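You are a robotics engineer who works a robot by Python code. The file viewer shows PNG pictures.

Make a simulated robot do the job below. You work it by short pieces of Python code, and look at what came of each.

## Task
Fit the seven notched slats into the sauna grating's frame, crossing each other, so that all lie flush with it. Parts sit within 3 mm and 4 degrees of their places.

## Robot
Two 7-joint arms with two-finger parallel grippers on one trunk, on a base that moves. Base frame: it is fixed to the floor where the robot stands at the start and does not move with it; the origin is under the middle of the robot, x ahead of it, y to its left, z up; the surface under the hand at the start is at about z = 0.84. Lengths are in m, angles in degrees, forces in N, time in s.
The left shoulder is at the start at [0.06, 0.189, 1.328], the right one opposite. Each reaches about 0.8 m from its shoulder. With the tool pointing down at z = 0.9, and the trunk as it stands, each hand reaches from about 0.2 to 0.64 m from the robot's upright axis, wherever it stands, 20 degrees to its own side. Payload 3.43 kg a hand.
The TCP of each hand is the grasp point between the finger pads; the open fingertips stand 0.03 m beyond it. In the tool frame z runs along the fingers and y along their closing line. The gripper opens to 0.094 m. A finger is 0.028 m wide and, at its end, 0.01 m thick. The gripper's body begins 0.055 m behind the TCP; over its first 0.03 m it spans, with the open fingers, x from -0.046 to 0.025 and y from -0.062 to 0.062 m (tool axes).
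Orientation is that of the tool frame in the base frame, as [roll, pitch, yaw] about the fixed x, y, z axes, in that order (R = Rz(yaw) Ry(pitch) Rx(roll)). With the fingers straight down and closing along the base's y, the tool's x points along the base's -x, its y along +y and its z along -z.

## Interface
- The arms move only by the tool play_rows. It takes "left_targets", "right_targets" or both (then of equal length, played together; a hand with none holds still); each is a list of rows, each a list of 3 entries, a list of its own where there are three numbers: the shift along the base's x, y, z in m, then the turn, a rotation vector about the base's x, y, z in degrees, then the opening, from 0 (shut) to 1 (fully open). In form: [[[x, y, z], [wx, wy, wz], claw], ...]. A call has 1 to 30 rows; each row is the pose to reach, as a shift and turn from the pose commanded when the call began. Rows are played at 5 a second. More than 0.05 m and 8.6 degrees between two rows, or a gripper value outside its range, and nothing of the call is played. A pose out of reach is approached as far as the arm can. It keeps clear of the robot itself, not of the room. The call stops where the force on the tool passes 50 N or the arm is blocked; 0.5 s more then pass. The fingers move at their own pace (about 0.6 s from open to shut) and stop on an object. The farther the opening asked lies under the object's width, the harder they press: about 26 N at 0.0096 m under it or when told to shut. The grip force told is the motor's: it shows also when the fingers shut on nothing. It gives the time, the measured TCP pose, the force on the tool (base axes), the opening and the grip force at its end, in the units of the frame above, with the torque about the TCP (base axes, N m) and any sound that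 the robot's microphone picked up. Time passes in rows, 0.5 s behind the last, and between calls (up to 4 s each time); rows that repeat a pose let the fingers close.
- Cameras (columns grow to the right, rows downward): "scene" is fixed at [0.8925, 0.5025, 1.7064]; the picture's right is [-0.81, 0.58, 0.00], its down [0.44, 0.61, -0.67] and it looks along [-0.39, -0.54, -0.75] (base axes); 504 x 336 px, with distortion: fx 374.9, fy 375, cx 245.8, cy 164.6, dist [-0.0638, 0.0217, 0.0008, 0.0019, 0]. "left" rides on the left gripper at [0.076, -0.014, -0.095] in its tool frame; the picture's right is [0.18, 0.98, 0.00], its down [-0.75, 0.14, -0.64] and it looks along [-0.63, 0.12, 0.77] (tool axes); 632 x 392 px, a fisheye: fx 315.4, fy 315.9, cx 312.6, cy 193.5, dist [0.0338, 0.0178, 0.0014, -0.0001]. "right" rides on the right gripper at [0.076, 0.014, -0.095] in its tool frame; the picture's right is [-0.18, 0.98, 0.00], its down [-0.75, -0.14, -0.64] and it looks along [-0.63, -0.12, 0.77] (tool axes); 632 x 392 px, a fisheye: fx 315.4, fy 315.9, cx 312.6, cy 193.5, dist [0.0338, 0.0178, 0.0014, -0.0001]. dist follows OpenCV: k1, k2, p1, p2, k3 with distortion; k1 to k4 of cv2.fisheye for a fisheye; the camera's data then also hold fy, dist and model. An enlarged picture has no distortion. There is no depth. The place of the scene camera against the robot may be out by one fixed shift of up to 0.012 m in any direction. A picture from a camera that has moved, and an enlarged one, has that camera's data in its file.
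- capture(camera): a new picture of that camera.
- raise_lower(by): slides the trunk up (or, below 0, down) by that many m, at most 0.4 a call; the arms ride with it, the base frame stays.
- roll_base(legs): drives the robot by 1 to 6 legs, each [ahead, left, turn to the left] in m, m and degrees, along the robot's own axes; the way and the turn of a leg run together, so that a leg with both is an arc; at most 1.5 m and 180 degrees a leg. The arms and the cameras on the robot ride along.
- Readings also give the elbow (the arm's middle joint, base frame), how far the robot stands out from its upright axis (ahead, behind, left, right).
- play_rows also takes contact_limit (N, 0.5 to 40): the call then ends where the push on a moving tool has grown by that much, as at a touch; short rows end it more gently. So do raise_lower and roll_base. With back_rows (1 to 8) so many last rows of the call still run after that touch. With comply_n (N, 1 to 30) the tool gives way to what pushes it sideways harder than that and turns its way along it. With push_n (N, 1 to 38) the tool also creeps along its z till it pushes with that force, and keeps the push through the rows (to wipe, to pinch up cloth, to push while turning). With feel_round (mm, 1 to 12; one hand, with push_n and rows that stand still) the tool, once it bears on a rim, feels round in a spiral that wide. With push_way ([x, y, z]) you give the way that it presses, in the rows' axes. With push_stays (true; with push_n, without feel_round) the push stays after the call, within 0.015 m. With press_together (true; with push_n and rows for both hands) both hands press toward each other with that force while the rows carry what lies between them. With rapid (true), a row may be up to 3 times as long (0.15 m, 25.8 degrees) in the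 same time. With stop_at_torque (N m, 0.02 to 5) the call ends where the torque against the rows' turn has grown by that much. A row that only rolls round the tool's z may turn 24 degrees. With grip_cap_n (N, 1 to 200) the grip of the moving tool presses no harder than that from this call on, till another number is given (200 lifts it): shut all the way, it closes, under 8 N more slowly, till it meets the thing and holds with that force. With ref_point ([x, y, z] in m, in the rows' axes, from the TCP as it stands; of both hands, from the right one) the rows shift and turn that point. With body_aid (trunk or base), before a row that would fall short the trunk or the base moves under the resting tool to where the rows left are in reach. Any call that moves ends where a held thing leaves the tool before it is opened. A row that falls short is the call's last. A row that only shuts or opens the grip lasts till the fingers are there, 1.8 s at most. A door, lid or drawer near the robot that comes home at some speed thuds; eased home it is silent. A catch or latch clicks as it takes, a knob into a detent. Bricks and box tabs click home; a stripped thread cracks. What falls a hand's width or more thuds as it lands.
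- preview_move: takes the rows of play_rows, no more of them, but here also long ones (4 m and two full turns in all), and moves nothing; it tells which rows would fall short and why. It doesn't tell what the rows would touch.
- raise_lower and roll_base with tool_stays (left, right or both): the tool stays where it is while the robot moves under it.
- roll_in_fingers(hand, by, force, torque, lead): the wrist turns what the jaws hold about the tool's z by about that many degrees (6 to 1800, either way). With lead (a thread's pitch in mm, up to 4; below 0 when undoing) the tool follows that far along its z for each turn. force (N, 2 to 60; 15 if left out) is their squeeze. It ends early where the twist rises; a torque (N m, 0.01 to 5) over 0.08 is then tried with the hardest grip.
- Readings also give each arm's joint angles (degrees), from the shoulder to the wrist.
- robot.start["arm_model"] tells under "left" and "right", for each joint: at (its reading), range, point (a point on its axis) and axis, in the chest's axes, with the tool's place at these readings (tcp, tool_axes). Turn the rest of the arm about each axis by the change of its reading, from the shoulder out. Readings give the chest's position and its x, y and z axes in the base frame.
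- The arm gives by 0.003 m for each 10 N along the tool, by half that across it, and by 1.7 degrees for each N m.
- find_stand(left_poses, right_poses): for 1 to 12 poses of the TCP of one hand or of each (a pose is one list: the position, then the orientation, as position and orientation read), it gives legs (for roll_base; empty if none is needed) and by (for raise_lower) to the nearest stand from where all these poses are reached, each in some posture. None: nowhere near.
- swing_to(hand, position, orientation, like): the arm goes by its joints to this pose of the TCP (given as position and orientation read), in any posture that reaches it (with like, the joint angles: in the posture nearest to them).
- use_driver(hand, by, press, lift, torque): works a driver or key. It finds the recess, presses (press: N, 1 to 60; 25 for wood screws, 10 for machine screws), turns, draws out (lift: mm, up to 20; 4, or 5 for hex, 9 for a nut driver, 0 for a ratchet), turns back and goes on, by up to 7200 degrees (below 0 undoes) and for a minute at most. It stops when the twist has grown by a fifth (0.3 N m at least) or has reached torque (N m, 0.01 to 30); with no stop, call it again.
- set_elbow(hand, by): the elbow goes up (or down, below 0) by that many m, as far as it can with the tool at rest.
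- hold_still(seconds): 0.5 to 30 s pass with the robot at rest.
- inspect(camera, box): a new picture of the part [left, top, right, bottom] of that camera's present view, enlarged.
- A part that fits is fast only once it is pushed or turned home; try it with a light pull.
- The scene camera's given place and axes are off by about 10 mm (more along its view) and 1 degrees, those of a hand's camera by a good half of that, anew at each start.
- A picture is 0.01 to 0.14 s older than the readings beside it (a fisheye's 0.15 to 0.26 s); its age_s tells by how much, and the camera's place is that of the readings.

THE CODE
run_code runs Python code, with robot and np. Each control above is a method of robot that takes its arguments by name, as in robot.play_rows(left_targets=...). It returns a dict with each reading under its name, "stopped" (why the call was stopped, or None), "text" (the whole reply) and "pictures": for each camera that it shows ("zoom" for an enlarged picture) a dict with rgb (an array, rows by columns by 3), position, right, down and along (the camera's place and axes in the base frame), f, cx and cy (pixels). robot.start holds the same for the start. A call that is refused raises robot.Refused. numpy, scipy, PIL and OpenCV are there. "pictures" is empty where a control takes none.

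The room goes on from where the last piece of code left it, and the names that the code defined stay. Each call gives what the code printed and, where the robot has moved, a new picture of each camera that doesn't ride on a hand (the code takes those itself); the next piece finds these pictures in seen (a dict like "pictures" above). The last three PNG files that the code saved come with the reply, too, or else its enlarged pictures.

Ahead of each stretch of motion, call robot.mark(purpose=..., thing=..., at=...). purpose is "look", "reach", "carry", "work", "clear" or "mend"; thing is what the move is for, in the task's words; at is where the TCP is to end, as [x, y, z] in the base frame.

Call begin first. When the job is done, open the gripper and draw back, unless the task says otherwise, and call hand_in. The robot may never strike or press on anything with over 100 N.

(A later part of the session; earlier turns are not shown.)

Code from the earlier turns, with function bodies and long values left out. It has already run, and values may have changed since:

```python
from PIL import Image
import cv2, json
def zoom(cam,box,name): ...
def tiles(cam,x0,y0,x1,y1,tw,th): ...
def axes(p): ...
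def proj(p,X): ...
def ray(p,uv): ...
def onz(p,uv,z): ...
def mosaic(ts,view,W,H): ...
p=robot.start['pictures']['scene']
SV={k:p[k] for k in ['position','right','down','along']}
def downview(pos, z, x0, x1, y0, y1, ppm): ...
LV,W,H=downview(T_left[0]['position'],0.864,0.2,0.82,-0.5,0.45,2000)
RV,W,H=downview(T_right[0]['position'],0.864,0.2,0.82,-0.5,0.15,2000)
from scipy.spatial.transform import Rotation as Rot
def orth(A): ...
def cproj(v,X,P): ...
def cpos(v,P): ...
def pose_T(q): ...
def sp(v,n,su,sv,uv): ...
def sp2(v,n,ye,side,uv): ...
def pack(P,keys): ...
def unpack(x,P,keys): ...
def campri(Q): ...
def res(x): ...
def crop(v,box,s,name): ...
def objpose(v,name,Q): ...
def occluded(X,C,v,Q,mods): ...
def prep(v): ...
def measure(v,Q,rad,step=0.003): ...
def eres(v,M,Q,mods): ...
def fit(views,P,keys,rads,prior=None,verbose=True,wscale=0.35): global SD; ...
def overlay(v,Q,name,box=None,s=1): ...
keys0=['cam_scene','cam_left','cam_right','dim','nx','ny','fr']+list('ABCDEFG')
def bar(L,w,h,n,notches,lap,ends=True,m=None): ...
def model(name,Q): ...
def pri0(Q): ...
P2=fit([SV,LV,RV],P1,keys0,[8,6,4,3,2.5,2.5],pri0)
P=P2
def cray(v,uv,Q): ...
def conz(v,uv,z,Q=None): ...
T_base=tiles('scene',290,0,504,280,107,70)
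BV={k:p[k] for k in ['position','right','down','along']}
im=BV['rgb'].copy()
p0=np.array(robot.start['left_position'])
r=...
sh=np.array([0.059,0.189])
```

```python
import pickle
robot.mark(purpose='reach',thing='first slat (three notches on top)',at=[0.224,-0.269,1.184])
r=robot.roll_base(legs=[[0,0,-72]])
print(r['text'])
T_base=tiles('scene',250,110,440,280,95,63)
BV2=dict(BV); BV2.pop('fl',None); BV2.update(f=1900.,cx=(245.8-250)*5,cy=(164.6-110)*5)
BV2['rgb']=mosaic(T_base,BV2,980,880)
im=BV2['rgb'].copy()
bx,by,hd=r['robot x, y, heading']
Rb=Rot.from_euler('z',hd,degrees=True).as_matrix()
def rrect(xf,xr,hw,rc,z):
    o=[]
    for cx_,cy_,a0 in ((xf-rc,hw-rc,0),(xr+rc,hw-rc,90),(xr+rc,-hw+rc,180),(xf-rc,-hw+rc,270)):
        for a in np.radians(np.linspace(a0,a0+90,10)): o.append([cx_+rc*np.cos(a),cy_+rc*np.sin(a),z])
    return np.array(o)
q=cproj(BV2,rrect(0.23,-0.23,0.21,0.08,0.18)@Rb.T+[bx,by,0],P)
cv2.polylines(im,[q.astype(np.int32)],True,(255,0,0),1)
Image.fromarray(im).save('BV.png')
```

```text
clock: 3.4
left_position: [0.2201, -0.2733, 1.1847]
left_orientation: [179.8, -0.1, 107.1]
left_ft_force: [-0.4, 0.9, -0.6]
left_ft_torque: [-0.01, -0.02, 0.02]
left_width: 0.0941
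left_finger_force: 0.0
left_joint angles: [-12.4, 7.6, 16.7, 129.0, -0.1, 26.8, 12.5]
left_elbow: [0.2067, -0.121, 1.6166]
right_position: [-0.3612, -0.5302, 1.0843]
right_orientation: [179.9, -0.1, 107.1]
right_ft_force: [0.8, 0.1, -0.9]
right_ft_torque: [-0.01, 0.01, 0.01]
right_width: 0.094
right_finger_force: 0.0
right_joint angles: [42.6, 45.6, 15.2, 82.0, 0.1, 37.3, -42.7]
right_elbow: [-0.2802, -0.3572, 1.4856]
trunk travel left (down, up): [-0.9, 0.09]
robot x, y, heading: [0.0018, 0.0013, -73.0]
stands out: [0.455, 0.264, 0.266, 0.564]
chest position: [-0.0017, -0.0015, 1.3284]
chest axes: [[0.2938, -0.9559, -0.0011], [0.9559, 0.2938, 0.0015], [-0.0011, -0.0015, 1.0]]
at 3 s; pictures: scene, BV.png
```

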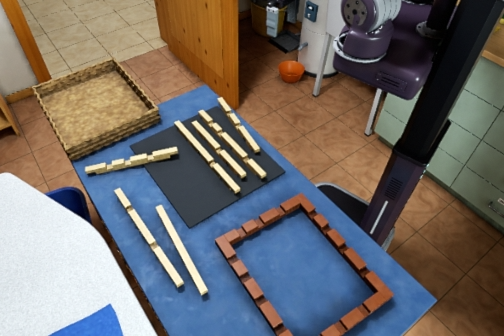

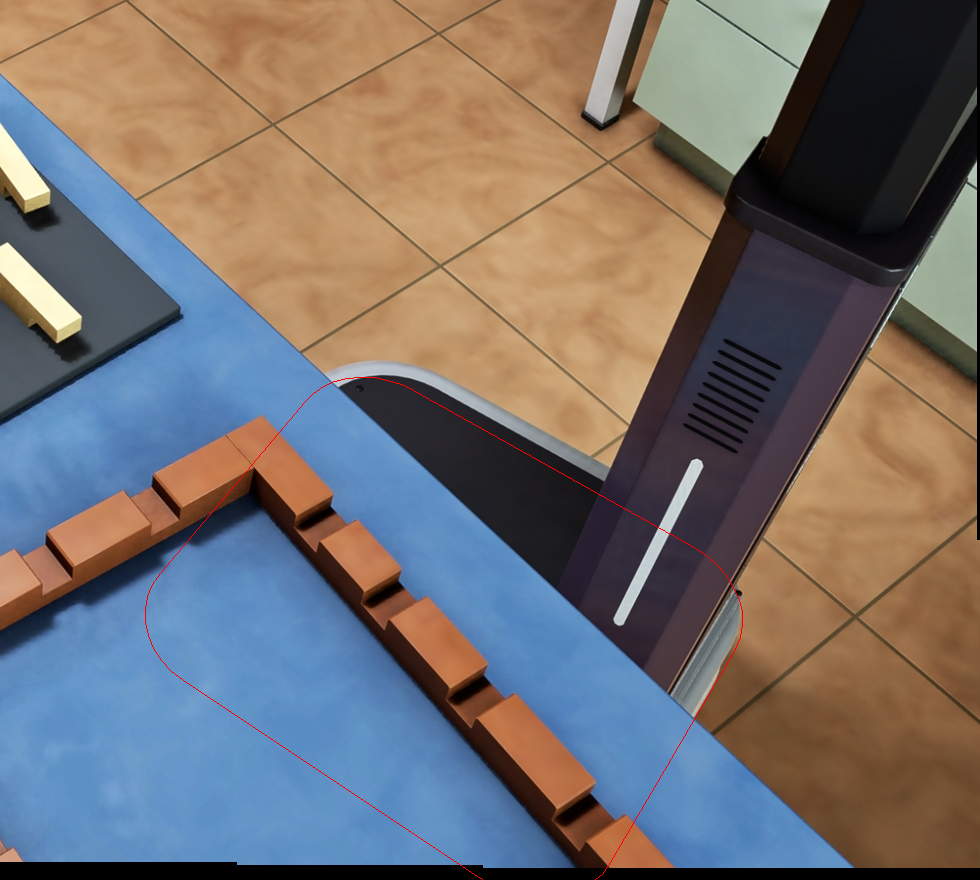

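```python
ST={'r':r}
def toolT(r,hand='left'):
    return Rot.from_euler('xyz',r[hand+'_orientation'],degrees=True).as_matrix(),np.array(r[hand+'_position'])
Rn0=LV['Rn']; 
# nominal camera in the tool frame
CAMT_R=orth(np.array([[0.1838,0.9829,0.0],[-0.7528,0.1408,-0.6428],[-0.6318,0.1182,0.7660]])); CAMT_p=np.array([0.076,-0.014,-0.095])
def grip_boxes(w):
    B=[]
    for s in (-1,1):
        for (z0,z1,t,hx) in ((0.005,0.033,0.013,0.017),(-0.06,0.005,0.02,0.018)):
            ys=sorted([s*(w/2-0.002),s*(w/2+t)]); B.append([[-hx,ys[0],z0],[hx,ys[1],z1]])
    B.append([[-0.05,-0.07,-0.09],[0.027,0.07,-0.053]])
    return np.array(B)
def arm_boxes(r):
    R,t=toolT(r); B=list(grip_boxes(r['left_width']))+[[[-0.055,-0.055,-0.26],[0.055,0.055,-0.085]],[[0.0,-0.045,-0.14],[0.1,0.02,-0.07]]]
    return [((R,t),np.array(B))]
NV=[0]; VIEWS={}
def handview(objs,box=(60,0,580,270),tw=130,th=90):
    r=robot.capture(camera='left'); ts=tiles('left',*box,tw,th); R,t=toolT(r)
    Rn=orth(axes(ts[0])); Rt=Rn.T@CAMT_R   # tool axes as the camera's data give them
    v=dict(position=np.array(ts[0]['position']),right=Rt[:,1],down=-Rt[:,0],along=Rt[:,2],f=830.,cx=950.,cy=60.,cam='left',Rn=Rn,tool=(R,t),r={k:x for k,x in r.items() if k!='pictures'})
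    v['rgb']=mosaic(ts,v,1900,1080); v['objs']=dict(objs); v['occl']=[((R,t),grip_boxes(r['left_width']))]
    NV[0]+=1; v['name']='h%d'%NV[0]; v['dpose']='dp_'+v['name']; P[v['dpose']]=np.zeros(6); VIEWS[v['name']]=v
    return v
ALL={k:k for k in list('ABCDEFG')+['fr']}
h1=handview(ALL,box=(200,0,632,270))
print(h1['r']['left_position'],h1['position'],(h1['position']-h1['tool'][1])@h1['tool'][0],h1['Rn']@h1['tool'][0])
print((LV['position']-toolT(robot.start)[1])@toolT(robot.start)[0],LV['Rn']@toolT(robot.start)[0])
overlay(h1,P,'o1.png',s=0.7)
robot.mark(purpose='reach',thing='first slat (three notches on top)',at=[0.288,-0.277,1.095])
r=robot.roll_base(legs=[[0.0237,0.0638,0]]); print(r['stopped'],r['robot x, y, heading'])
r=robot.raise_lower(by=-0.09); print(r['text']); ST['r']=r
```

```text
Traceback (most recent call last):
  File "code13", line 27, in <module>
    h1=handview(ALL,box=(200,0,632,270))
  File "code13", line 20, in handview
    r=robot.capture(camera='left'); ts=tiles('left',*box,tw,th); R,t=toolT(r)
                                                                     ~~~~~^^^
  File "code13", line 4, in toolT
    return Rot.from_euler('xyz',r[hand+'_orientation'],degrees=True).as_matrix(),np.array(r[hand+'_position'])
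                                ~^^^^^^^^^^^^^^^^^^^^^
KeyError: 'left_orientation'
at 3 s; pictures: 196_zoom.png, 197_zoom.png, 198_zoom.png
```

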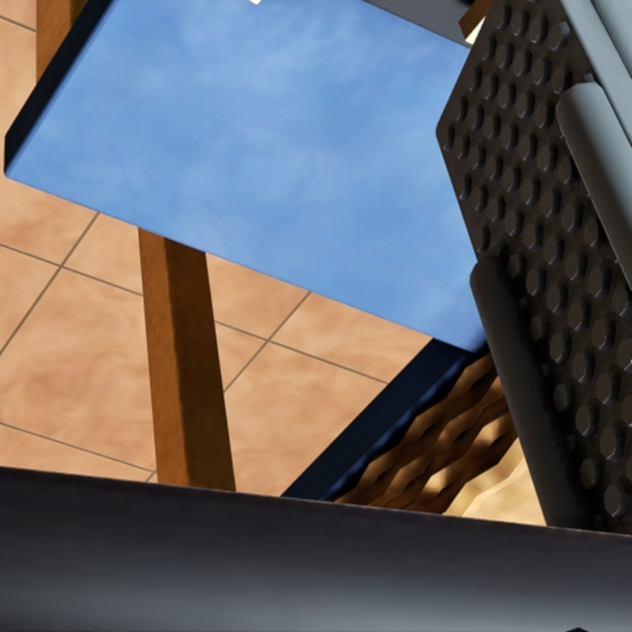

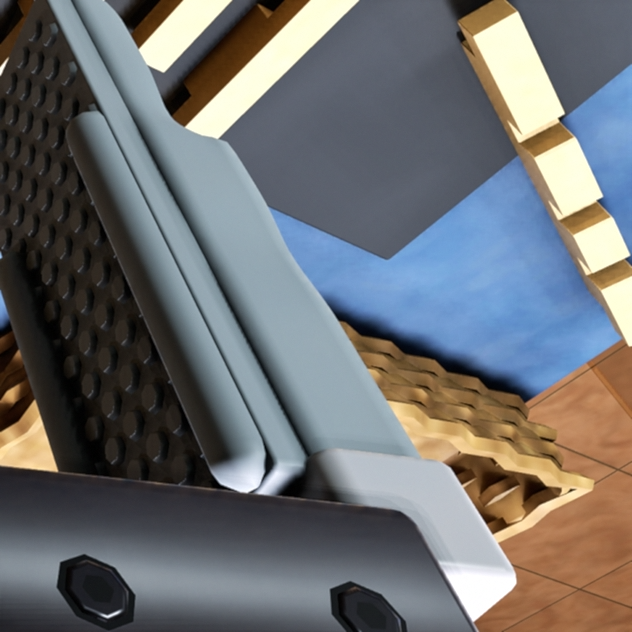

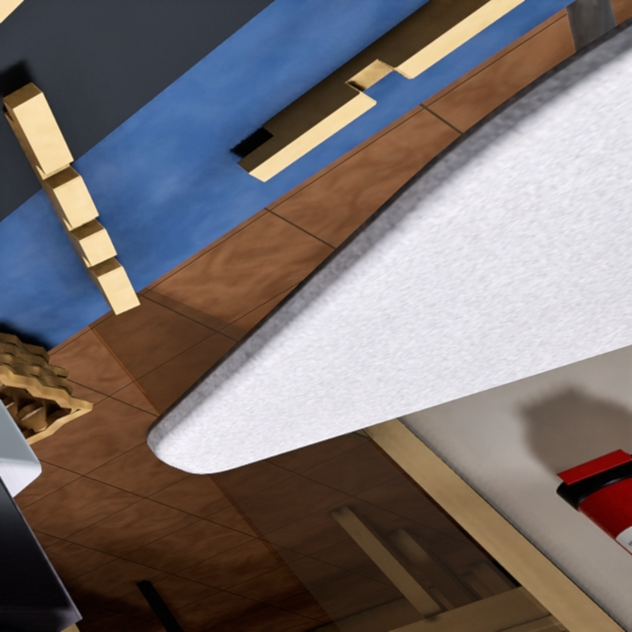

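```python
def handview(objs,box=(60,0,580,270),tw=130,th=90,cx=950.,W=1900):
    r=ST['r']; ts=tiles('left',*box,tw,th); R,t=toolT(r)
    Rn=orth(axes(ts[0])); Rt=Rn.T@CAMT_R
    v=dict(position=np.array(ts[0]['position']),right=Rt[:,1],down=-Rt[:,0],along=Rt[:,2],f=830.,cx=cx,cy=60.,cam='left',Rn=Rn,tool=(R,t),r={k:x for k,x in r.items() if k!='pictures'})
    v['rgb']=mosaic(ts,v,W,1080); v['objs']=dict(objs); v['occl']=[((R,t),grip_boxes(r['left_width']))]
    NV[0]+=1; v['name']='h%d'%NV[0]; v['dpose']='dp_'+v['name']; P[v['dpose']]=np.zeros(6); VIEWS[v['name']]=v
    return v
h1=handview(ALL,box=(200,0,632,270),cx=200.)
print(h1['r']['left_position'],h1['position'],(h1['position']-h1['tool'][1])@h1['tool'][0],h1['Rn']@h1['tool'][0])
print((LV['position']-toolT(robot.start)[1])@toolT(robot.start)[0],LV['Rn']@toolT(robot.start)[0])
overlay(h1,P,'o1.png',s=0.7)
robot.mark(purpose='reach',thing='first slat (three notches on top)',at=[0.288,-0.277,1.095])
r=robot.roll_base(legs=[[0.0237,0.0638,0]]); print(r['stopped'],r['robot x, y, heading'])
r=robot.raise_lower(by=-0.09); print(r['text']); ST['r']=r
```

```text
[0.2201, -0.2733, 1.1847] [ 0.1819 -0.2043  1.2793] [ 0.0773 -0.0159 -0.0945] [[ 0.1851  0.9827  0.0003]
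 [-0.7537  0.1422 -0.6417]
 [-0.6306  0.1185  0.767 ]]
[ 0.077  -0.0135 -0.0944] [[ 0.1839  0.9829  0.0011]
 [-0.7529  0.1415 -0.6428]
 [-0.632   0.1174  0.7661]]
None [0.0681, -0.0043, -73.1]
clock: 6.7
left_position: [0.2865, -0.2784, 1.095]
left_orientation: [179.9, -0.1, 107.1]
left_ft_force: [0.4, 0.6, 0.0]
left_ft_torque: [0.0, 0.01, -0.02]
left_width: 0.0941
left_finger_force: 0.0
left_joint angles: [-12.4, 7.5, 16.7, 128.9, -0.1, 26.9, 12.5]
left_elbow: [0.2741, -0.1217, 1.5272]
right_position: [-0.295, -0.5337, 0.9967]
right_orientation: [179.9, -0.1, 107.1]
right_ft_force: [0.1, -0.3, 0.3]
right_ft_torque: [0.04, -0.01, -0.02]
right_width: 0.094
right_finger_force: 0.1
right_joint angles: [42.6, 45.5, 15.2, 81.9, 0.0, 37.4, -42.6]
right_elbow: [-0.2094, -0.359, 1.3936]
trunk travel left (down, up): [-0.81, 0.18]
robot x, y, heading: [0.0678, -0.0042, -73.1]
stands out: [0.455, 0.255, 0.266, 0.563]
chest position: [0.066, -0.0069, 1.2385]
chest axes: [[0.2939, -0.9558, -0.0011], [0.9558, 0.2939, 0.001], [-0.0007, -0.0013, 1.0]]
at 7 s; pictures: scene, o1.png
```

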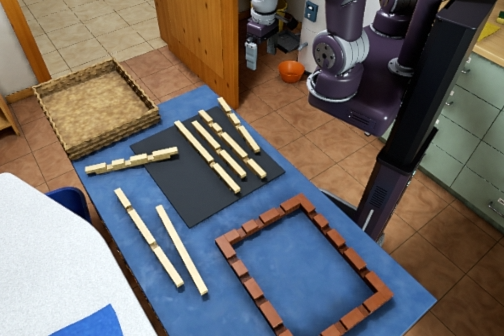

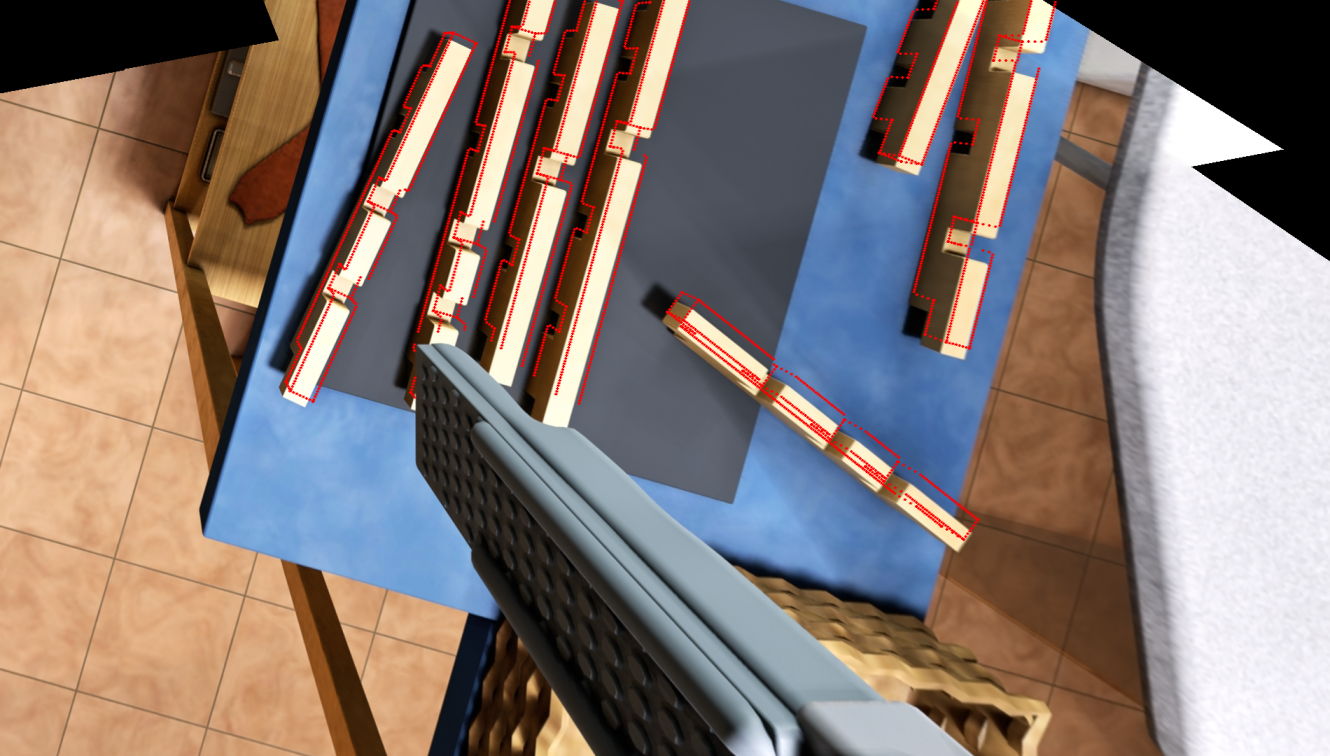

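```python
h2=handview(ALL,box=(150,0,632,270),cx=350.)
for h in (h1,h2): print(h['r']['left_position'],h['position'],(h['position']-h['tool'][1])@h['tool'][0],np.degrees(Rot.from_matrix(CAMT_R.T@h['Rn']@h['tool'][0]).as_rotvec()))
c=robot.capture(camera='left'); print(c.keys(),c['text'],c['pictures']['left']['position'])
LV['dpose']='dp_LV';P['dp_LV']=np.zeros(6)
def dppri(Q,keys): 
    o=[Q[k]/np.array([.0005,.0005,.0005,.0012,.0012,.0012]) for k in keys if k.startswith('dp_')]
    return np.concatenate(o) if o else np.zeros(0)
# first pull each new view on to the model by its own pose, then fit all together
for h in (h1,h2):
    P=fit([h],P,[h['dpose']],[22,16,10,6,3],lambda Q:Q[h['dpose']]/.01); print(P[h['dpose']])
keys1=keys0+['dp_LV','dp_h1','dp_h2']
P3=fit([SV,LV,RV,h1,h2],P,keys1,[3,3,2.5,2.5],lambda Q:np.r_[pri0(Q),dppri(Q,keys1)])
for k in keys1: print(k,P3[k],SD[k])
overlay(h2,P3,'o1.png',s=0.8)
```

```text
[0.2201, -0.2733, 1.1847] [ 0.1819 -0.2043  1.2793] [ 0.0773 -0.0159 -0.0945] [-0.0364 -0.0826  0.0722]
[0.2865, -0.2784, 1.095] [ 0.2485 -0.2087  1.1898] [ 0.078  -0.0157 -0.0947] [-0.0141 -0.1128 -0.0217]
dict_keys(['stopped', 'text', 'taken', 'pictures']) taken [ 0.2485 -0.2087  1.1898]
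rad 22 n 1226 med 1.01 | rad 16 n 1284 med 0.5 | rad 10 n 1283 med 0.42 | rad 6 n 1262 med 0.38 | rad 3 n 1182 med 0.28 | 
[ 0.0029  0.0045 -0.0008 -0.0015  0.0003  0.008 ]
rad 22 n 1079 med 0.77 | rad 16 n 1082 med 0.58 | rad 10 n 1082 med 0.49 | rad 6 n 1064 med 0.41 | rad 3 n 1002 med 0.32 | 
[ 0.0008  0.0019 -0.0005 -0.0025 -0.0002 -0.0003]
rad 3 n 7227 med 0.25 | rad 3 n 7404 med 0.25 | rad 2.5 n 7289 med 0.25 | rad 2.5 n 7286 med 0.25 | 
cam_scene [-0.0015  0.0029 -0.0134 -0.0102 -0.0036 -0.0173] [0.0039 0.0034 0.0051 0.0012 0.0025 0.0027]
cam_left [ 0.001  -0.0027 -0.0078 -0.0002  0.0072  0.0029] [0.0011 0.0022 0.0026 0.0011 0.0024 0.0027]
cam_right [ 0.0001  0.001   0.007  -0.0029  0.0003  0.0027] [0.0023 0.0025 0.003  0.0015 0.0024 0.0027]
dim [ 0.2832  0.3536  0.018   0.026   0.0231  0.0193  0.0267  0.026   0.012   0.0192 -0.0001] [0.0013 0.0016 0.0001 0.0002 0.0002 0.0002 0.0003 0.0011 0.0002 0.0003 0.0004]
nx [-0.0563  0.0141  0.0705] [0.0003 0.0002 0.0004]
ny [-0.1046 -0.0483  0.018   0.0944] [0.0005 0.0003 0.0003 0.0005]
fr [ 0.5457  0.2499  0.8618 -0.042 ] [0.0026 0.0023 0.0037 0.0035]
A [ 0.3853 -0.2654  0.8671  1.4377] [0.002  0.0017 0.0037 0.0035]
B [ 0.4532 -0.2085  0.8671  1.5951] [0.0022 0.0018 0.0037 0.0035]
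C [ 0.5005 -0.2074  0.8671  1.595 ] [0.0024 0.0019 0.0037 0.0036]
D [ 0.5477 -0.2063  0.8671 -1.5467] [0.0026 0.002  0.0037 0.0035]
E [ 0.7445 -0.3124  0.8655 -0.3516  0.0572 -0.0049] [0.0035 0.0028 0.0037 0.0036 0.0016 0.0078]
F [ 0.7631  0.029   0.8591 -1.6447] [0.0034 0.0027 0.0037 0.0036]
G [ 0.8184 -0.0562  0.859  -1.5278] [0.0037 0.0028 0.0037 0.0036]
dp_LV [-0.0001 -0.      0.0003  0.0005  0.0002 -0.0021] [0.0005 0.0005 0.0004 0.0009 0.001  0.0008]
dp_h1 [ 0.0006  0.001  -0.0001  0.0008 -0.0001  0.0052] [0.0004 0.0004 0.0004 0.0009 0.0008 0.0008]
dp_h2 [-0.0006 -0.001  -0.0001 -0.0011  0.0003 -0.003 ] [0.0004 0.0004 0.0004 0.0009 0.0009 0.0008]
at 7 s; pictures: o1.png
```

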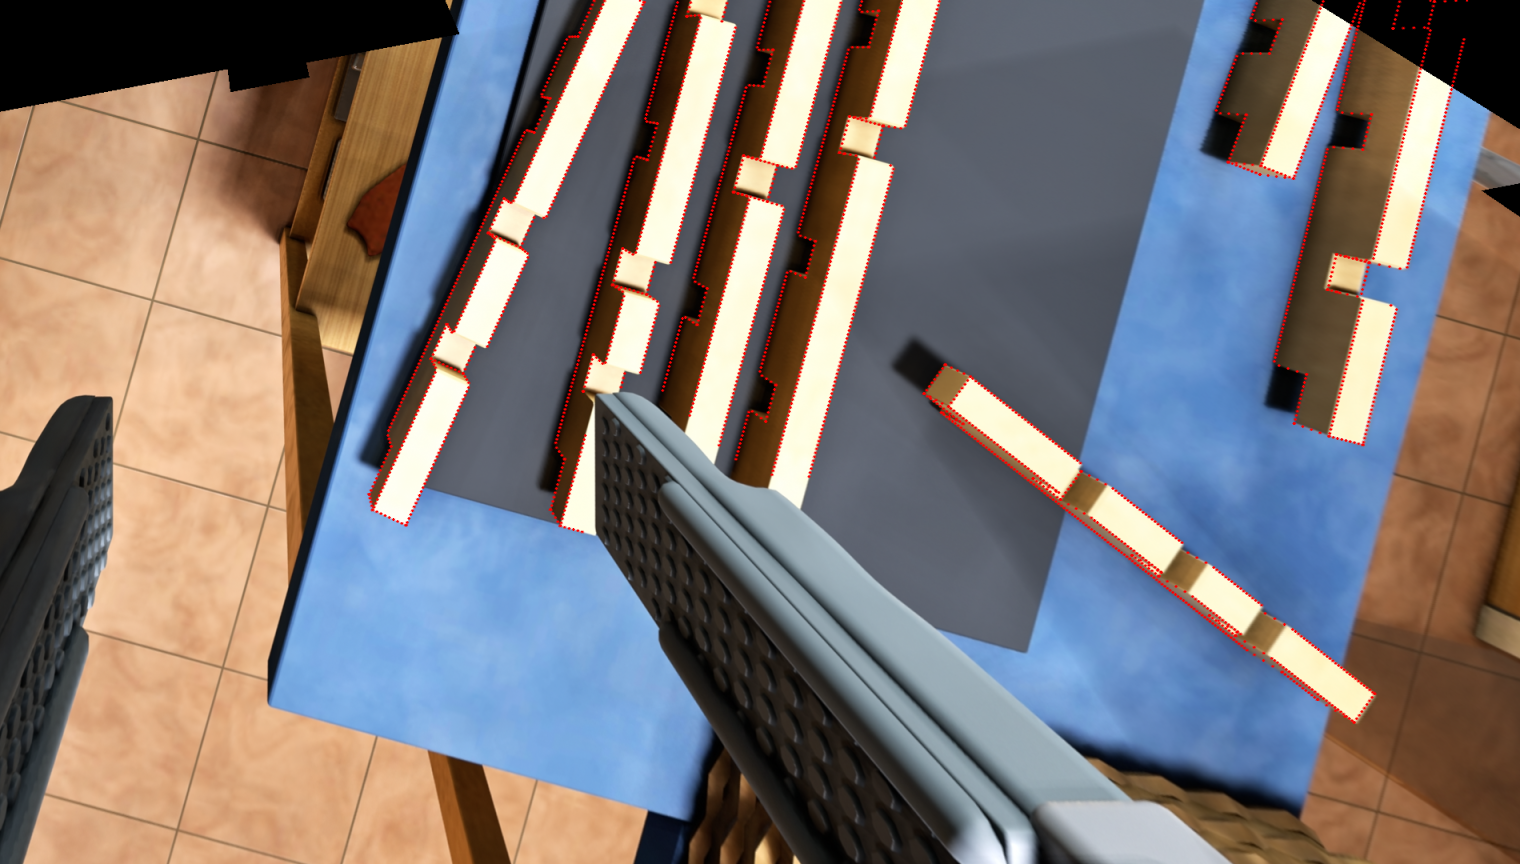

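```python
from scipy.interpolate import CubicSpline, PchipInterpolator
RV['dpose']='dp_RV'; P=P3; P['dp_RV']=np.zeros(6)
def dppri(Q,keys):
    o=[Q[k]/(np.array([.006,.006,.0006,.0012,.0012,.02]) if k in('dp_LV','dp_RV','dp_h1') else np.array([.0005,.0005,.0005,.0012,.0012,.0012])) for k in keys if k.startswith('dp_')]
    return np.concatenate(o) if o else np.zeros(0)
keys1=keys0+['dp_LV','dp_RV','dp_h1','dp_h2']
P=fit([SV,LV,RV,h1,h2],P,keys1,[3,2.5],lambda Q:np.r_[pri0(Q),dppri(Q,keys1)])
for k in keys1: print(k,P[k],SD[k])
def Rpsi(psi): return Rot.from_euler('xyz',[180,0,psi+180],degrees=True).as_matrix()
def psi_of(R): return np.degrees(np.arctan2(-R[1,0],-R[0,0]))
def shoulder():
    r=ST['r']; return np.array(r['chest position'])+np.array([0.0583,0.1903,0.])@np.array(r['chest axes'])
def bez(pts,n=400):
    from math import comb
    pts=np.array(pts,float); s=np.linspace(0,1,n)[:,None]; k=len(pts)-1
    return sum(comb(k,i)*s**i*(1-s)**(k-i)*pts[i] for i in range(k+1))
def sstep(x): x=np.clip(x,0,1); return x*x*(3-2*x)
def rows_from(pos,rots,claw,vmax=0.042,wmax=8.2,ease=(2.0,3.0),nmax=30):
    """dense path -> rows; pos (n,3) shifts, rots: Rotation (n) turns from the start, claw (n)"""
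    d=np.linalg.norm(np.diff(pos,axis=0),axis=1)/vmax; a=np.degrees((rots[1:]*rots[:-1].inv()).magnitude())/wmax
    s=np.r_[0,np.cumsum(np.maximum(np.maximum(d,a),1e-9))]
    for n in range(2,nmax+1):
        k=np.arange(n)+0.5; vel=np.minimum(1,np.minimum(k/ease[0],(n-k)/ease[1]))
        if vel.sum()>=s[-1]: break
    else: raise ValueError('too long %.1f'%s[-1])
    ss=np.cumsum(vel)/vel.sum()*s[-1]; f=np.interp(ss,s,np.arange(len(s)))
    from scipy.spatial.transform import Slerp
    rv=np.degrees(Slerp(np.arange(len(s)),rots)(np.clip(f,0,len(s)-1)).as_rotvec())
    return [[[float(np.interp(x,np.arange(len(s)),pos[:,i])) for i in range(3)],[float(y) for y in w],float(np.interp(x,np.arange(len(s)),claw))] for x,w in zip(f,rv)]
def play(rows,**kw):
    r=robot.play_rows(left_targets=rows,**kw); ST['r']=r
    print('stop:',r['stopped'],'| pos',r['left_position'],r['left_orientation'],'F',r['left_ft_force'],'T',r['left_ft_torque'],'w',r['left_width'],r['left_finger_force'],'j',r['left_joint angles'],'chest z',r['chest position'][2],[l for l in r['text'].split('\n') if 'sound' in l or 'short' in l or 'mean' in l])
    return r
def turns(R0,R1,dpsi,frac):
    Rz=Rot.from_euler('z',dpsi,degrees=True); rest=(Rot.from_matrix(R1)*(Rz*Rot.from_matrix(R0)).inv()).as_rotvec()
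    return Rot.from_rotvec(rest[None]*frac[:,None])*Rot.from_rotvec(np.radians(dpsi)*frac[:,None]*np.array([0,0,1.]))
def slat_pt(q,u,z=0): R,t=pose_T(q); return R@[u,0,z]+t
R0,t0=toolT(ST['r']); g=slat_pt(P['E'],-0.02); psi=np.degrees(P['E'][3]); tgt=g+[0,0,0.075]
print(shoulder(),tgt,np.linalg.norm((tgt-shoulder())[:2]))
path=bez([t0,t0+[0.15,0,0],tgt+[-0.03,0,0.07],tgt]); s=np.linspace(0,1,400)
OPEN=0.40
rows=rows_from(path-t0,turns(R0,Rpsi(psi),psi-psi_of(R0),sstep(s/0.9)),1+(OPEN-1)*sstep(s/0.8))
pv=robot.preview_move(left_targets=rows)['text']; print(len(rows),pv)
if 'every' in pv:
    robot.mark(purpose='reach',thing='first slat (three notches on top)',at=list(g+[0,0,0.012]))
    play(rows)
    h3=handview(ALL); print((h3['position']-h3['tool'][1])@h3['tool'][0]); overlay(h3,P,'o1.png',s=0.7)
```

```text
rad 3 n 7396 med 0.24 | rad 2.5 n 7074 med 0.23 | 
cam_scene [-0.0043 -0.001  -0.0035 -0.0095 -0.0019 -0.0148] [0.0054 0.0042 0.0073 0.0013 0.0034 0.0037]
cam_left [-0.0009 -0.0004 -0.0059  0.0006  0.0038  0.0069] [0.0028 0.0028 0.0033 0.0011 0.0033 0.0038]
cam_right [ 0.     -0.0012  0.0045 -0.0023  0.0015  0.002 ] [0.0035 0.0033 0.0037 0.0019 0.0044 0.0052]
dim [0.2806 0.3504 0.0179 0.0257 0.0228 0.019  0.0265 0.0258 0.012  0.019  0.0002] [0.0019 0.0024 0.0001 0.0002 0.0003 0.0002 0.0003 0.0012 0.0002 0.0003 0.0004]
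nx [-0.0559  0.0139  0.0698] [0.0004 0.0002 0.0005]
ny [-0.1037 -0.0479  0.0179  0.0936] [0.0007 0.0004 0.0003 0.0007]
fr [ 0.5448  0.2434  0.8652 -0.0455] [0.004  0.0043 0.0041 0.0049]
A [ 0.3841 -0.267   0.8704  1.4346] [0.0031 0.0031 0.004  0.0049]
B [ 0.4516 -0.2108  0.8703  1.5917] [0.0033 0.0031 0.004  0.0049]
C [ 0.4984 -0.2098  0.8703  1.5917] [0.0034 0.0032 0.004  0.005 ]
D [ 0.5452 -0.2089  0.8703 -1.55  ] [0.0036 0.0033 0.004  0.0049]
E [ 0.74   -0.3146  0.8687 -0.3542  0.0572 -0.0051] [0.0046 0.0039 0.0041 0.005  0.0015 0.0077]
F [ 0.7596  0.0237  0.8623 -1.648 ] [0.0047 0.0041 0.0041 0.005 ]
G [ 0.8141 -0.0608  0.8623 -1.5311] [0.0049 0.0041 0.0041 0.005 ]
dp_LV [-0.0016 -0.0026  0.0002  0.0003  0.0003 -0.0007] [0.0036 0.0039 0.0005 0.0009 0.001  0.0015]
dp_RV [ 0.002  -0.0003 -0.0001  0.0001 -0.0001 -0.0043] [0.0042 0.0042 0.0006 0.0012 0.0012 0.0079]
dp_h1 [ 0.002   0.0028 -0.0002  0.0001  0.0003  0.008 ] [0.0007 0.0009 0.0005 0.001  0.0009 0.0014]
dp_h2 [-0.      0.      0.0001 -0.0003 -0.0003 -0.0001] [0.0005 0.0005 0.0005 0.001  0.0009 0.0012]
[ 0.265  -0.0067  1.2386] [ 0.7213 -0.3077  0.9449] 0.5466317758066704
14 every row is in reach
stop: None | pos [0.7211, -0.305, 0.9462] [-179.9, 0.0, 159.6] F [-0.2, -0.3, 0.3] T [0.0, 0.01, 0.02] w 0.0375 0.1 j [39.8, 71.5, 2.9, 55.2, 0.3, 50.2, 12.5] chest z 1.2376 []
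[ 0.0773 -0.0145 -0.0928]
at 11 s; pictures: scene, o1.png
```

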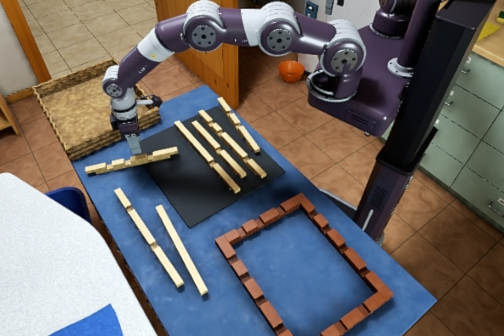

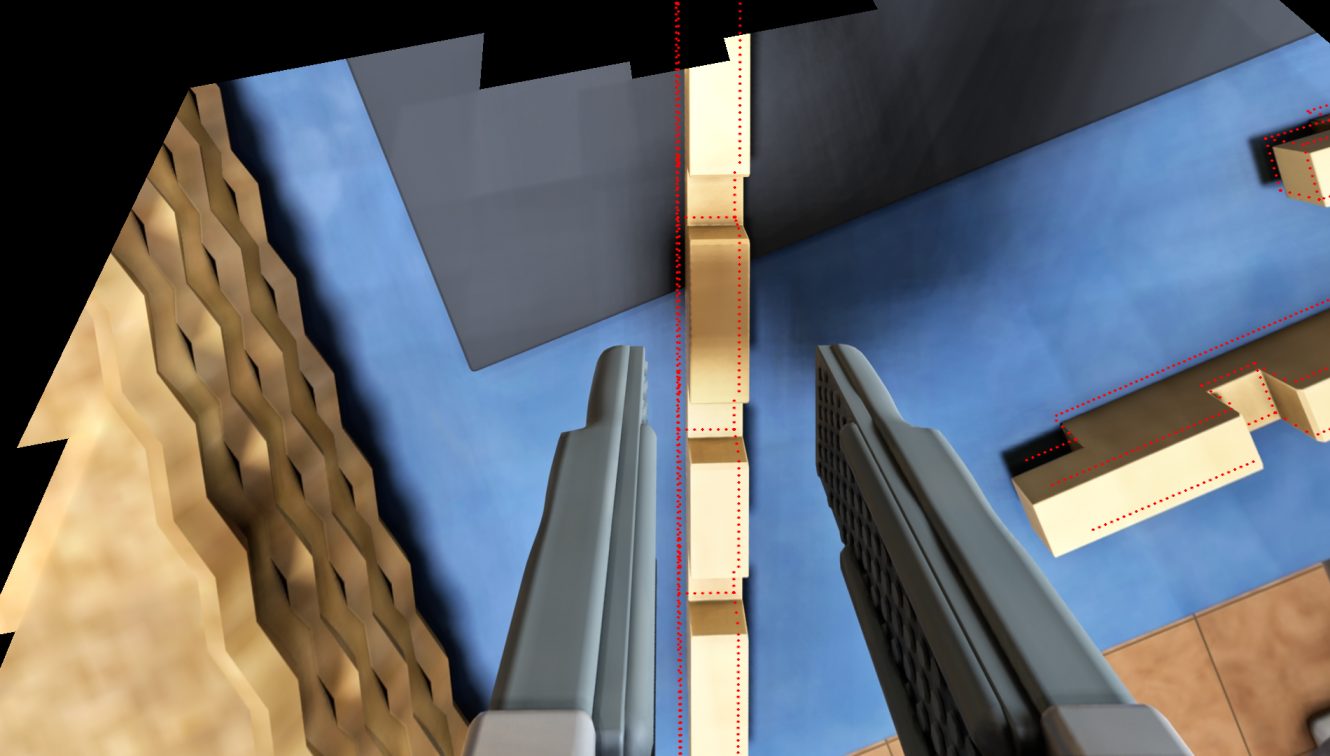

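```python
CAMT_p=np.array([0.0765,-0.0142,-0.0946])
def camtool(v):
    Rt=v['Rn'].T@CAMT_R; return Rt,v['position']-Rt@CAMT_p
crop(LV,(960,490,1080,740),4,'c1.png');crop(LV,(1590,490,1710,740),4,'c2.png')
a=Image.new('RGB',(960,1000)); a.paste(Image.open('c1.png'),(0,0)); a.paste(Image.open('c2.png'),(480,0)); a.save('c3.png')
import os; os.remove('c1.png'); os.remove('c2.png')
for h in (h2,h3): print(camtool(h)[1],h['tool'][1],Rot.from_matrix(camtool(h)[0]).as_euler('xyz',degrees=True))
print(tgt-t0,camtool(h3)[1]-camtool(h2)[1],h3['tool'][1]-h2['tool'][1])
P=fit([h3],P,['dp_h3'],[22,16,10,6,3],lambda Q:Q['dp_h3']/.01); print(P['dp_h3'])
keys1=keys0+['dp_LV','dp_RV','dp_h1','dp_h2','dp_h3']
P=fit([SV,LV,RV,h1,h2,h3],P,keys1,[3,2.5],lambda Q:np.r_[pri0(Q),dppri(Q,keys1)])
for k in keys1: print(k,P[k],SD[k])
overlay(h3,P,'o1.png',s=0.7)
```

```text
[ 0.2846 -0.2773  1.0949] [ 0.2865 -0.2784  1.095 ] [179.9142  -0.2128 107.0785]
[ 0.7204 -0.3053  0.9445] [ 0.7211 -0.305   0.9462] [-179.7998    0.1424  159.5949]
[ 0.4348 -0.0293 -0.1501] [ 0.4358 -0.028  -0.1504] [ 0.4346 -0.0266 -0.1488]
rad 22 n 252 med 1.22 | rad 16 n 254 med 1.13 | rad 10 n 254 med 1.02 | rad 6 n 254 med 0.75 | rad 3 n 252 med 0.65 | 
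[-0.0033 -0.0024  0.0005  0.0027  0.002   0.0001]
rad 3 n 7437 med 0.25 | rad 2.5 n 7370 med 0.24 | 
cam_scene [-0.0009  0.0017 -0.0085 -0.0097 -0.0035 -0.0168] [0.0027 0.0026 0.0033 0.0012 0.0029 0.0031]
cam_left [ 0.0001 -0.002  -0.0077  0.0006  0.0055  0.0052] [0.0016 0.0024 0.0028 0.0011 0.0028 0.0032]
cam_right [ 0.0007 -0.001   0.0045 -0.0025  0.0017  0.0018] [0.0034 0.0032 0.0036 0.0019 0.0044 0.0052]
dim [0.2815 0.3515 0.018  0.0258 0.0229 0.0191 0.0266 0.0258 0.012  0.0191 0.0001] [0.0009 0.0011 0.0001 0.0001 0.0002 0.0002 0.0003 0.0011 0.0002 0.0003 0.0004]
nx [-0.0561  0.0139  0.07  ] [0.0003 0.0002 0.0003]
ny [-0.104  -0.048   0.018   0.0939] [0.0004 0.0002 0.0003 0.0003]
fr [ 0.5446  0.2482  0.8644 -0.0429] [0.0011 0.001  0.0033 0.0041]
A [ 0.3847 -0.2643  0.8696  1.4372] [0.0018 0.0016 0.0033 0.0041]
B [ 0.4523 -0.2077  0.8695  1.5943] [0.0016 0.0014 0.0033 0.0041]
C [ 0.4992 -0.2066  0.8695  1.5943] [0.0016 0.0014 0.0033 0.0042]
D [ 0.5462 -0.2056  0.8695 -1.5474] [0.0016 0.0014 0.0033 0.0041]
E [ 0.7419 -0.3111  0.8679 -0.3515  0.057  -0.0086] [0.0021 0.0018 0.0033 0.0041 0.0014 0.0071]
F [ 0.7606  0.0283  0.8615 -1.6455] [0.0013 0.0014 0.0033 0.0042]
G [ 0.8155 -0.0563  0.8615 -1.5284] [0.0015 0.0016 0.0033 0.0042]
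dp_LV [-0.0001  0.0003  0.0003  0.0002  0.0001 -0.0005] [0.0023 0.0025 0.0005 0.0009 0.001  0.0012]
dp_RV [ 0.0026  0.0011 -0.0001  0.0001 -0.0001 -0.002 ] [0.0039 0.0037 0.0006 0.0012 0.0012 0.0075]
dp_h1 [ 0.0019  0.0026 -0.0002  0.0001  0.0002  0.0082] [0.0006 0.0009 0.0005 0.0009 0.0008 0.0012]
dp_h2 [ 0.      0.     -0.     -0.0004 -0.0002  0.0001] [0.0005 0.0005 0.0004 0.0009 0.0008 0.001 ]
dp_h3 [-0.0001 -0.     -0.      0.0002  0.0002 -0.0001] [0.0005 0.0005 0.0005 0.0011 0.0012 0.001 ]
at 11 s; pictures: c3.png, o1.png
```

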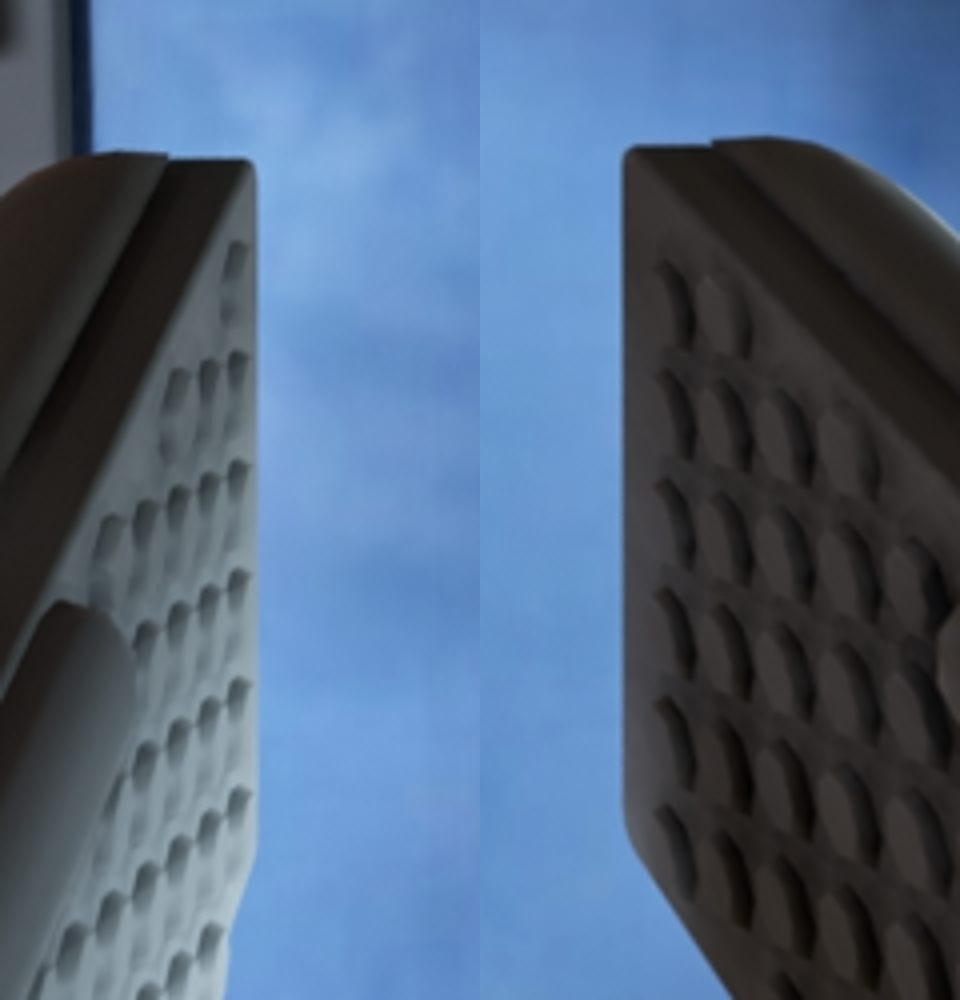

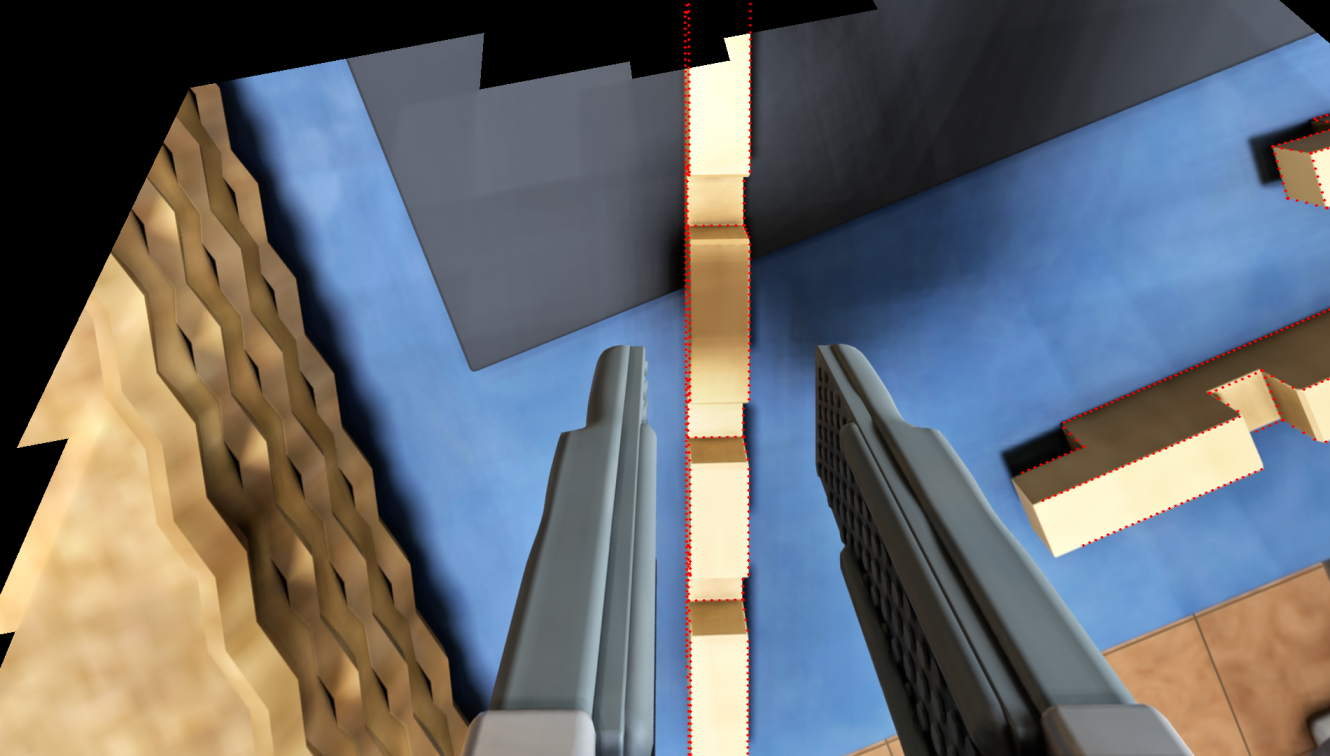

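```python
P['fing']=np.array([0.0135,0.,0.03,0,0,0])
def fingres(Q):
    v=dict(LV); v.pop('dpose'); Rt,t=camtool(LV); xh,dy,z=Q['fing'][:3]; w=0.0941/2+dy
    X=(np.array([[xh,-w,z],[xh,w,z],[-xh,-w,z],[-xh,w,z]])+Q['fing'][3:])@Rt.T+t
    d=cproj(v,X,Q)-(np.array([[1024.2,529.5],[1625.7,526.5],[1024.4,706],[1625.8,695.5]])-0.5)
    return np.r_[(d/np.array([[1,1.5],[1,1.5],[1,5],[1,5]])).ravel(),(Q['fing']-[0.0135,0,0.03,0,0,0])/np.array([.001,.0005,.0005,.0007,.0007,.0007])]
keys1=keys0+['fing','dp_LV','dp_RV','dp_h1','dp_h2','dp_h3']
P=fit([SV,LV,RV,h1,h2,h3],P,keys1,[3,2.5],lambda Q:np.r_[pri0(Q),dppri(Q,keys1),fingres(Q)])
for k in keys1: print(k,P[k],SD[k])
print(fingres(P))
def truetool(v,Q=None):
    Q=Q or P; Rt,t=camtool(v); dq=Q[v['dpose']]; Rd=Rot.from_rotvec(dq[3:]).as_matrix()
    return Rd@Rt, Rd@(t+Rt@Q['fing'][3:]-v['position'])+v['position']+dq[:3]
Rt,t=truetool(h3); g=slat_pt(P['E'],-0.02)
print('tool',t,psi_of(Rt),'grip',g,np.degrees(P['E'][3]),'in tool',(g-t)@Rt)
```

```text
rad 3 n 7487 med 0.25 | rad 2.5 n 7394 med 0.24 | 
cam_scene [-0.0014  0.0011 -0.0104 -0.0097 -0.0037 -0.0172] [0.002  0.0018 0.002  0.0012 0.0018 0.0016]
cam_left [-0.0004 -0.0006 -0.0077  0.0005  0.0059  0.005 ] [0.0007 0.0008 0.0014 0.001  0.0015 0.0015]
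cam_right [ 0.0003 -0.0005  0.004  -0.0028  0.0018  0.0017] [0.0034 0.0028 0.0027 0.0019 0.0044 0.0052]
dim [0.2819 0.3521 0.018  0.0258 0.0229 0.0192 0.0266 0.0258 0.012  0.0191 0.0001] [0.0006 0.0008 0.0001 0.0001 0.0002 0.0002 0.0003 0.0011 0.0002 0.0003 0.0004]
nx [-0.0562  0.014   0.0701] [0.0003 0.0002 0.0003]
ny [-0.1042 -0.0481  0.018   0.094 ] [0.0003 0.0002 0.0003 0.0003]
fr [ 0.5451  0.2481  0.8648 -0.0424] [0.001  0.0009 0.0017 0.0021]
A [ 0.3851 -0.2652  0.8699  1.4377] [0.0008 0.0009 0.0017 0.0021]
B [ 0.4528 -0.2085  0.8699  1.5948] [0.0008 0.0008 0.0017 0.0021]
C [ 0.4998 -0.2074  0.8699  1.5947] [0.0008 0.0008 0.0016 0.0022]
D [ 0.5469 -0.2064  0.8699 -1.5469] [0.0008 0.0008 0.0016 0.0021]
E [ 0.7429 -0.3119  0.8684 -0.351   0.0568 -0.0088] [0.0012 0.0009 0.0017 0.002  0.0014 0.007 ]
F [ 0.7615  0.028   0.862  -1.645 ] [0.001  0.0008 0.0016 0.0023]
G [ 0.8166 -0.0567  0.862  -1.5279] [0.0011 0.0009 0.0017 0.0022]
fing [ 0.0136  0.0002  0.03    0.0003 -0.      0.0001] [0.0003 0.0004 0.0005 0.0006 0.0006 0.0007]
dp_LV [-0.0012  0.0001  0.0004  0.0001 -0.     -0.0003] [0.0013 0.0012 0.0005 0.0009 0.001  0.0012]
dp_RV [ 0.003   0.0002 -0.0001  0.0001 -0.0001 -0.0016] [0.0036 0.0035 0.0006 0.0012 0.0012 0.0069]
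dp_h1 [ 0.0019  0.0028 -0.0001  0.0001  0.0001  0.0084] [0.0006 0.0008 0.0005 0.0009 0.0008 0.0011]
dp_h2 [ 0.0001  0.0002 -0.     -0.0002 -0.0002  0.0003] [0.0005 0.0005 0.0004 0.0009 0.0008 0.0009]
dp_h3 [-0.0002 -0.0002 -0.0001 -0.      0.0003 -0.0001] [0.0005 0.0005 0.0004 0.0011 0.0011 0.001 ]
[ 0.1329 -0.2124 -0.0012  0.3067 -0.0609 -0.6253 -0.0609  0.8571  0.1047  0.4354  0.0546  0.4797 -0.0455  0.0764]
tool [ 0.7198 -0.3054  0.9443] -20.408060744999037 grip [ 0.7242 -0.305   0.8695] -20.10929742288957 in tool [-0.0038  0.0021  0.0748]
at 11 s; pictures: none, as the robot has not moved
```

```python
CMD={}
def rv_between(R0,R1): return np.degrees(Rot.from_matrix(R1@R0.T).as_rotvec())
d=g+[0,0,0.013]-t; Rg=Rpsi(np.degrees(P['E'][3])); w=rv_between(Rt,Rg); print(d,w)
rows=[[list(d*[min(1,f*1.5),min(1,f*1.5),f]),list(w*min(1,f*1.5)),OPEN] for f in (0.25,0.62,0.88,1.0)]
rows+=[[list(d),list(w),OPEN],[list(d),list(w),0.0],[list(d),list(w),0.0]]
print(robot.preview_move(left_targets=rows)['text'])
robot.mark(purpose='reach',thing='first slat (three notches on top)',at=list(g+[0,0,0.013]))
r=play(rows)
CMD['t']=g+[0,0,0.013]; CMD['R']=Rg
P['E1']=P['E'].copy()
h4=handview({'E':'E1','G':'G','F':'F'},box=(130,0,480,270)); overlay(h4,P,'o1.png',(400,0,1700,1080),0.8)
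print(camtool(h4)[1],CMD['t'])
```

```text
[ 0.0043  0.0003 -0.0618] [0.2379 0.0447 0.299 ]
every row is in reach
stop: None | pos [0.726, -0.3041, 0.8815] [180.0, -0.3, 160.1] F [0.4, 0.5, 0.4] T [0.02, -0.01, -0.02] w 0.017 26.2 j [40.2, 83.7, 1.2, 44.7, 0.2, 50.6, 12.7] chest z 1.2376 ['left_mean force: [0.16, 0.03, -0.09]', 'right_mean force: [0.0, -0.01, 0.31]']
[ 0.7263 -0.3049  0.8827] [ 0.7242 -0.305   0.8825]
at 13 s; pictures: scene, o1.png
```

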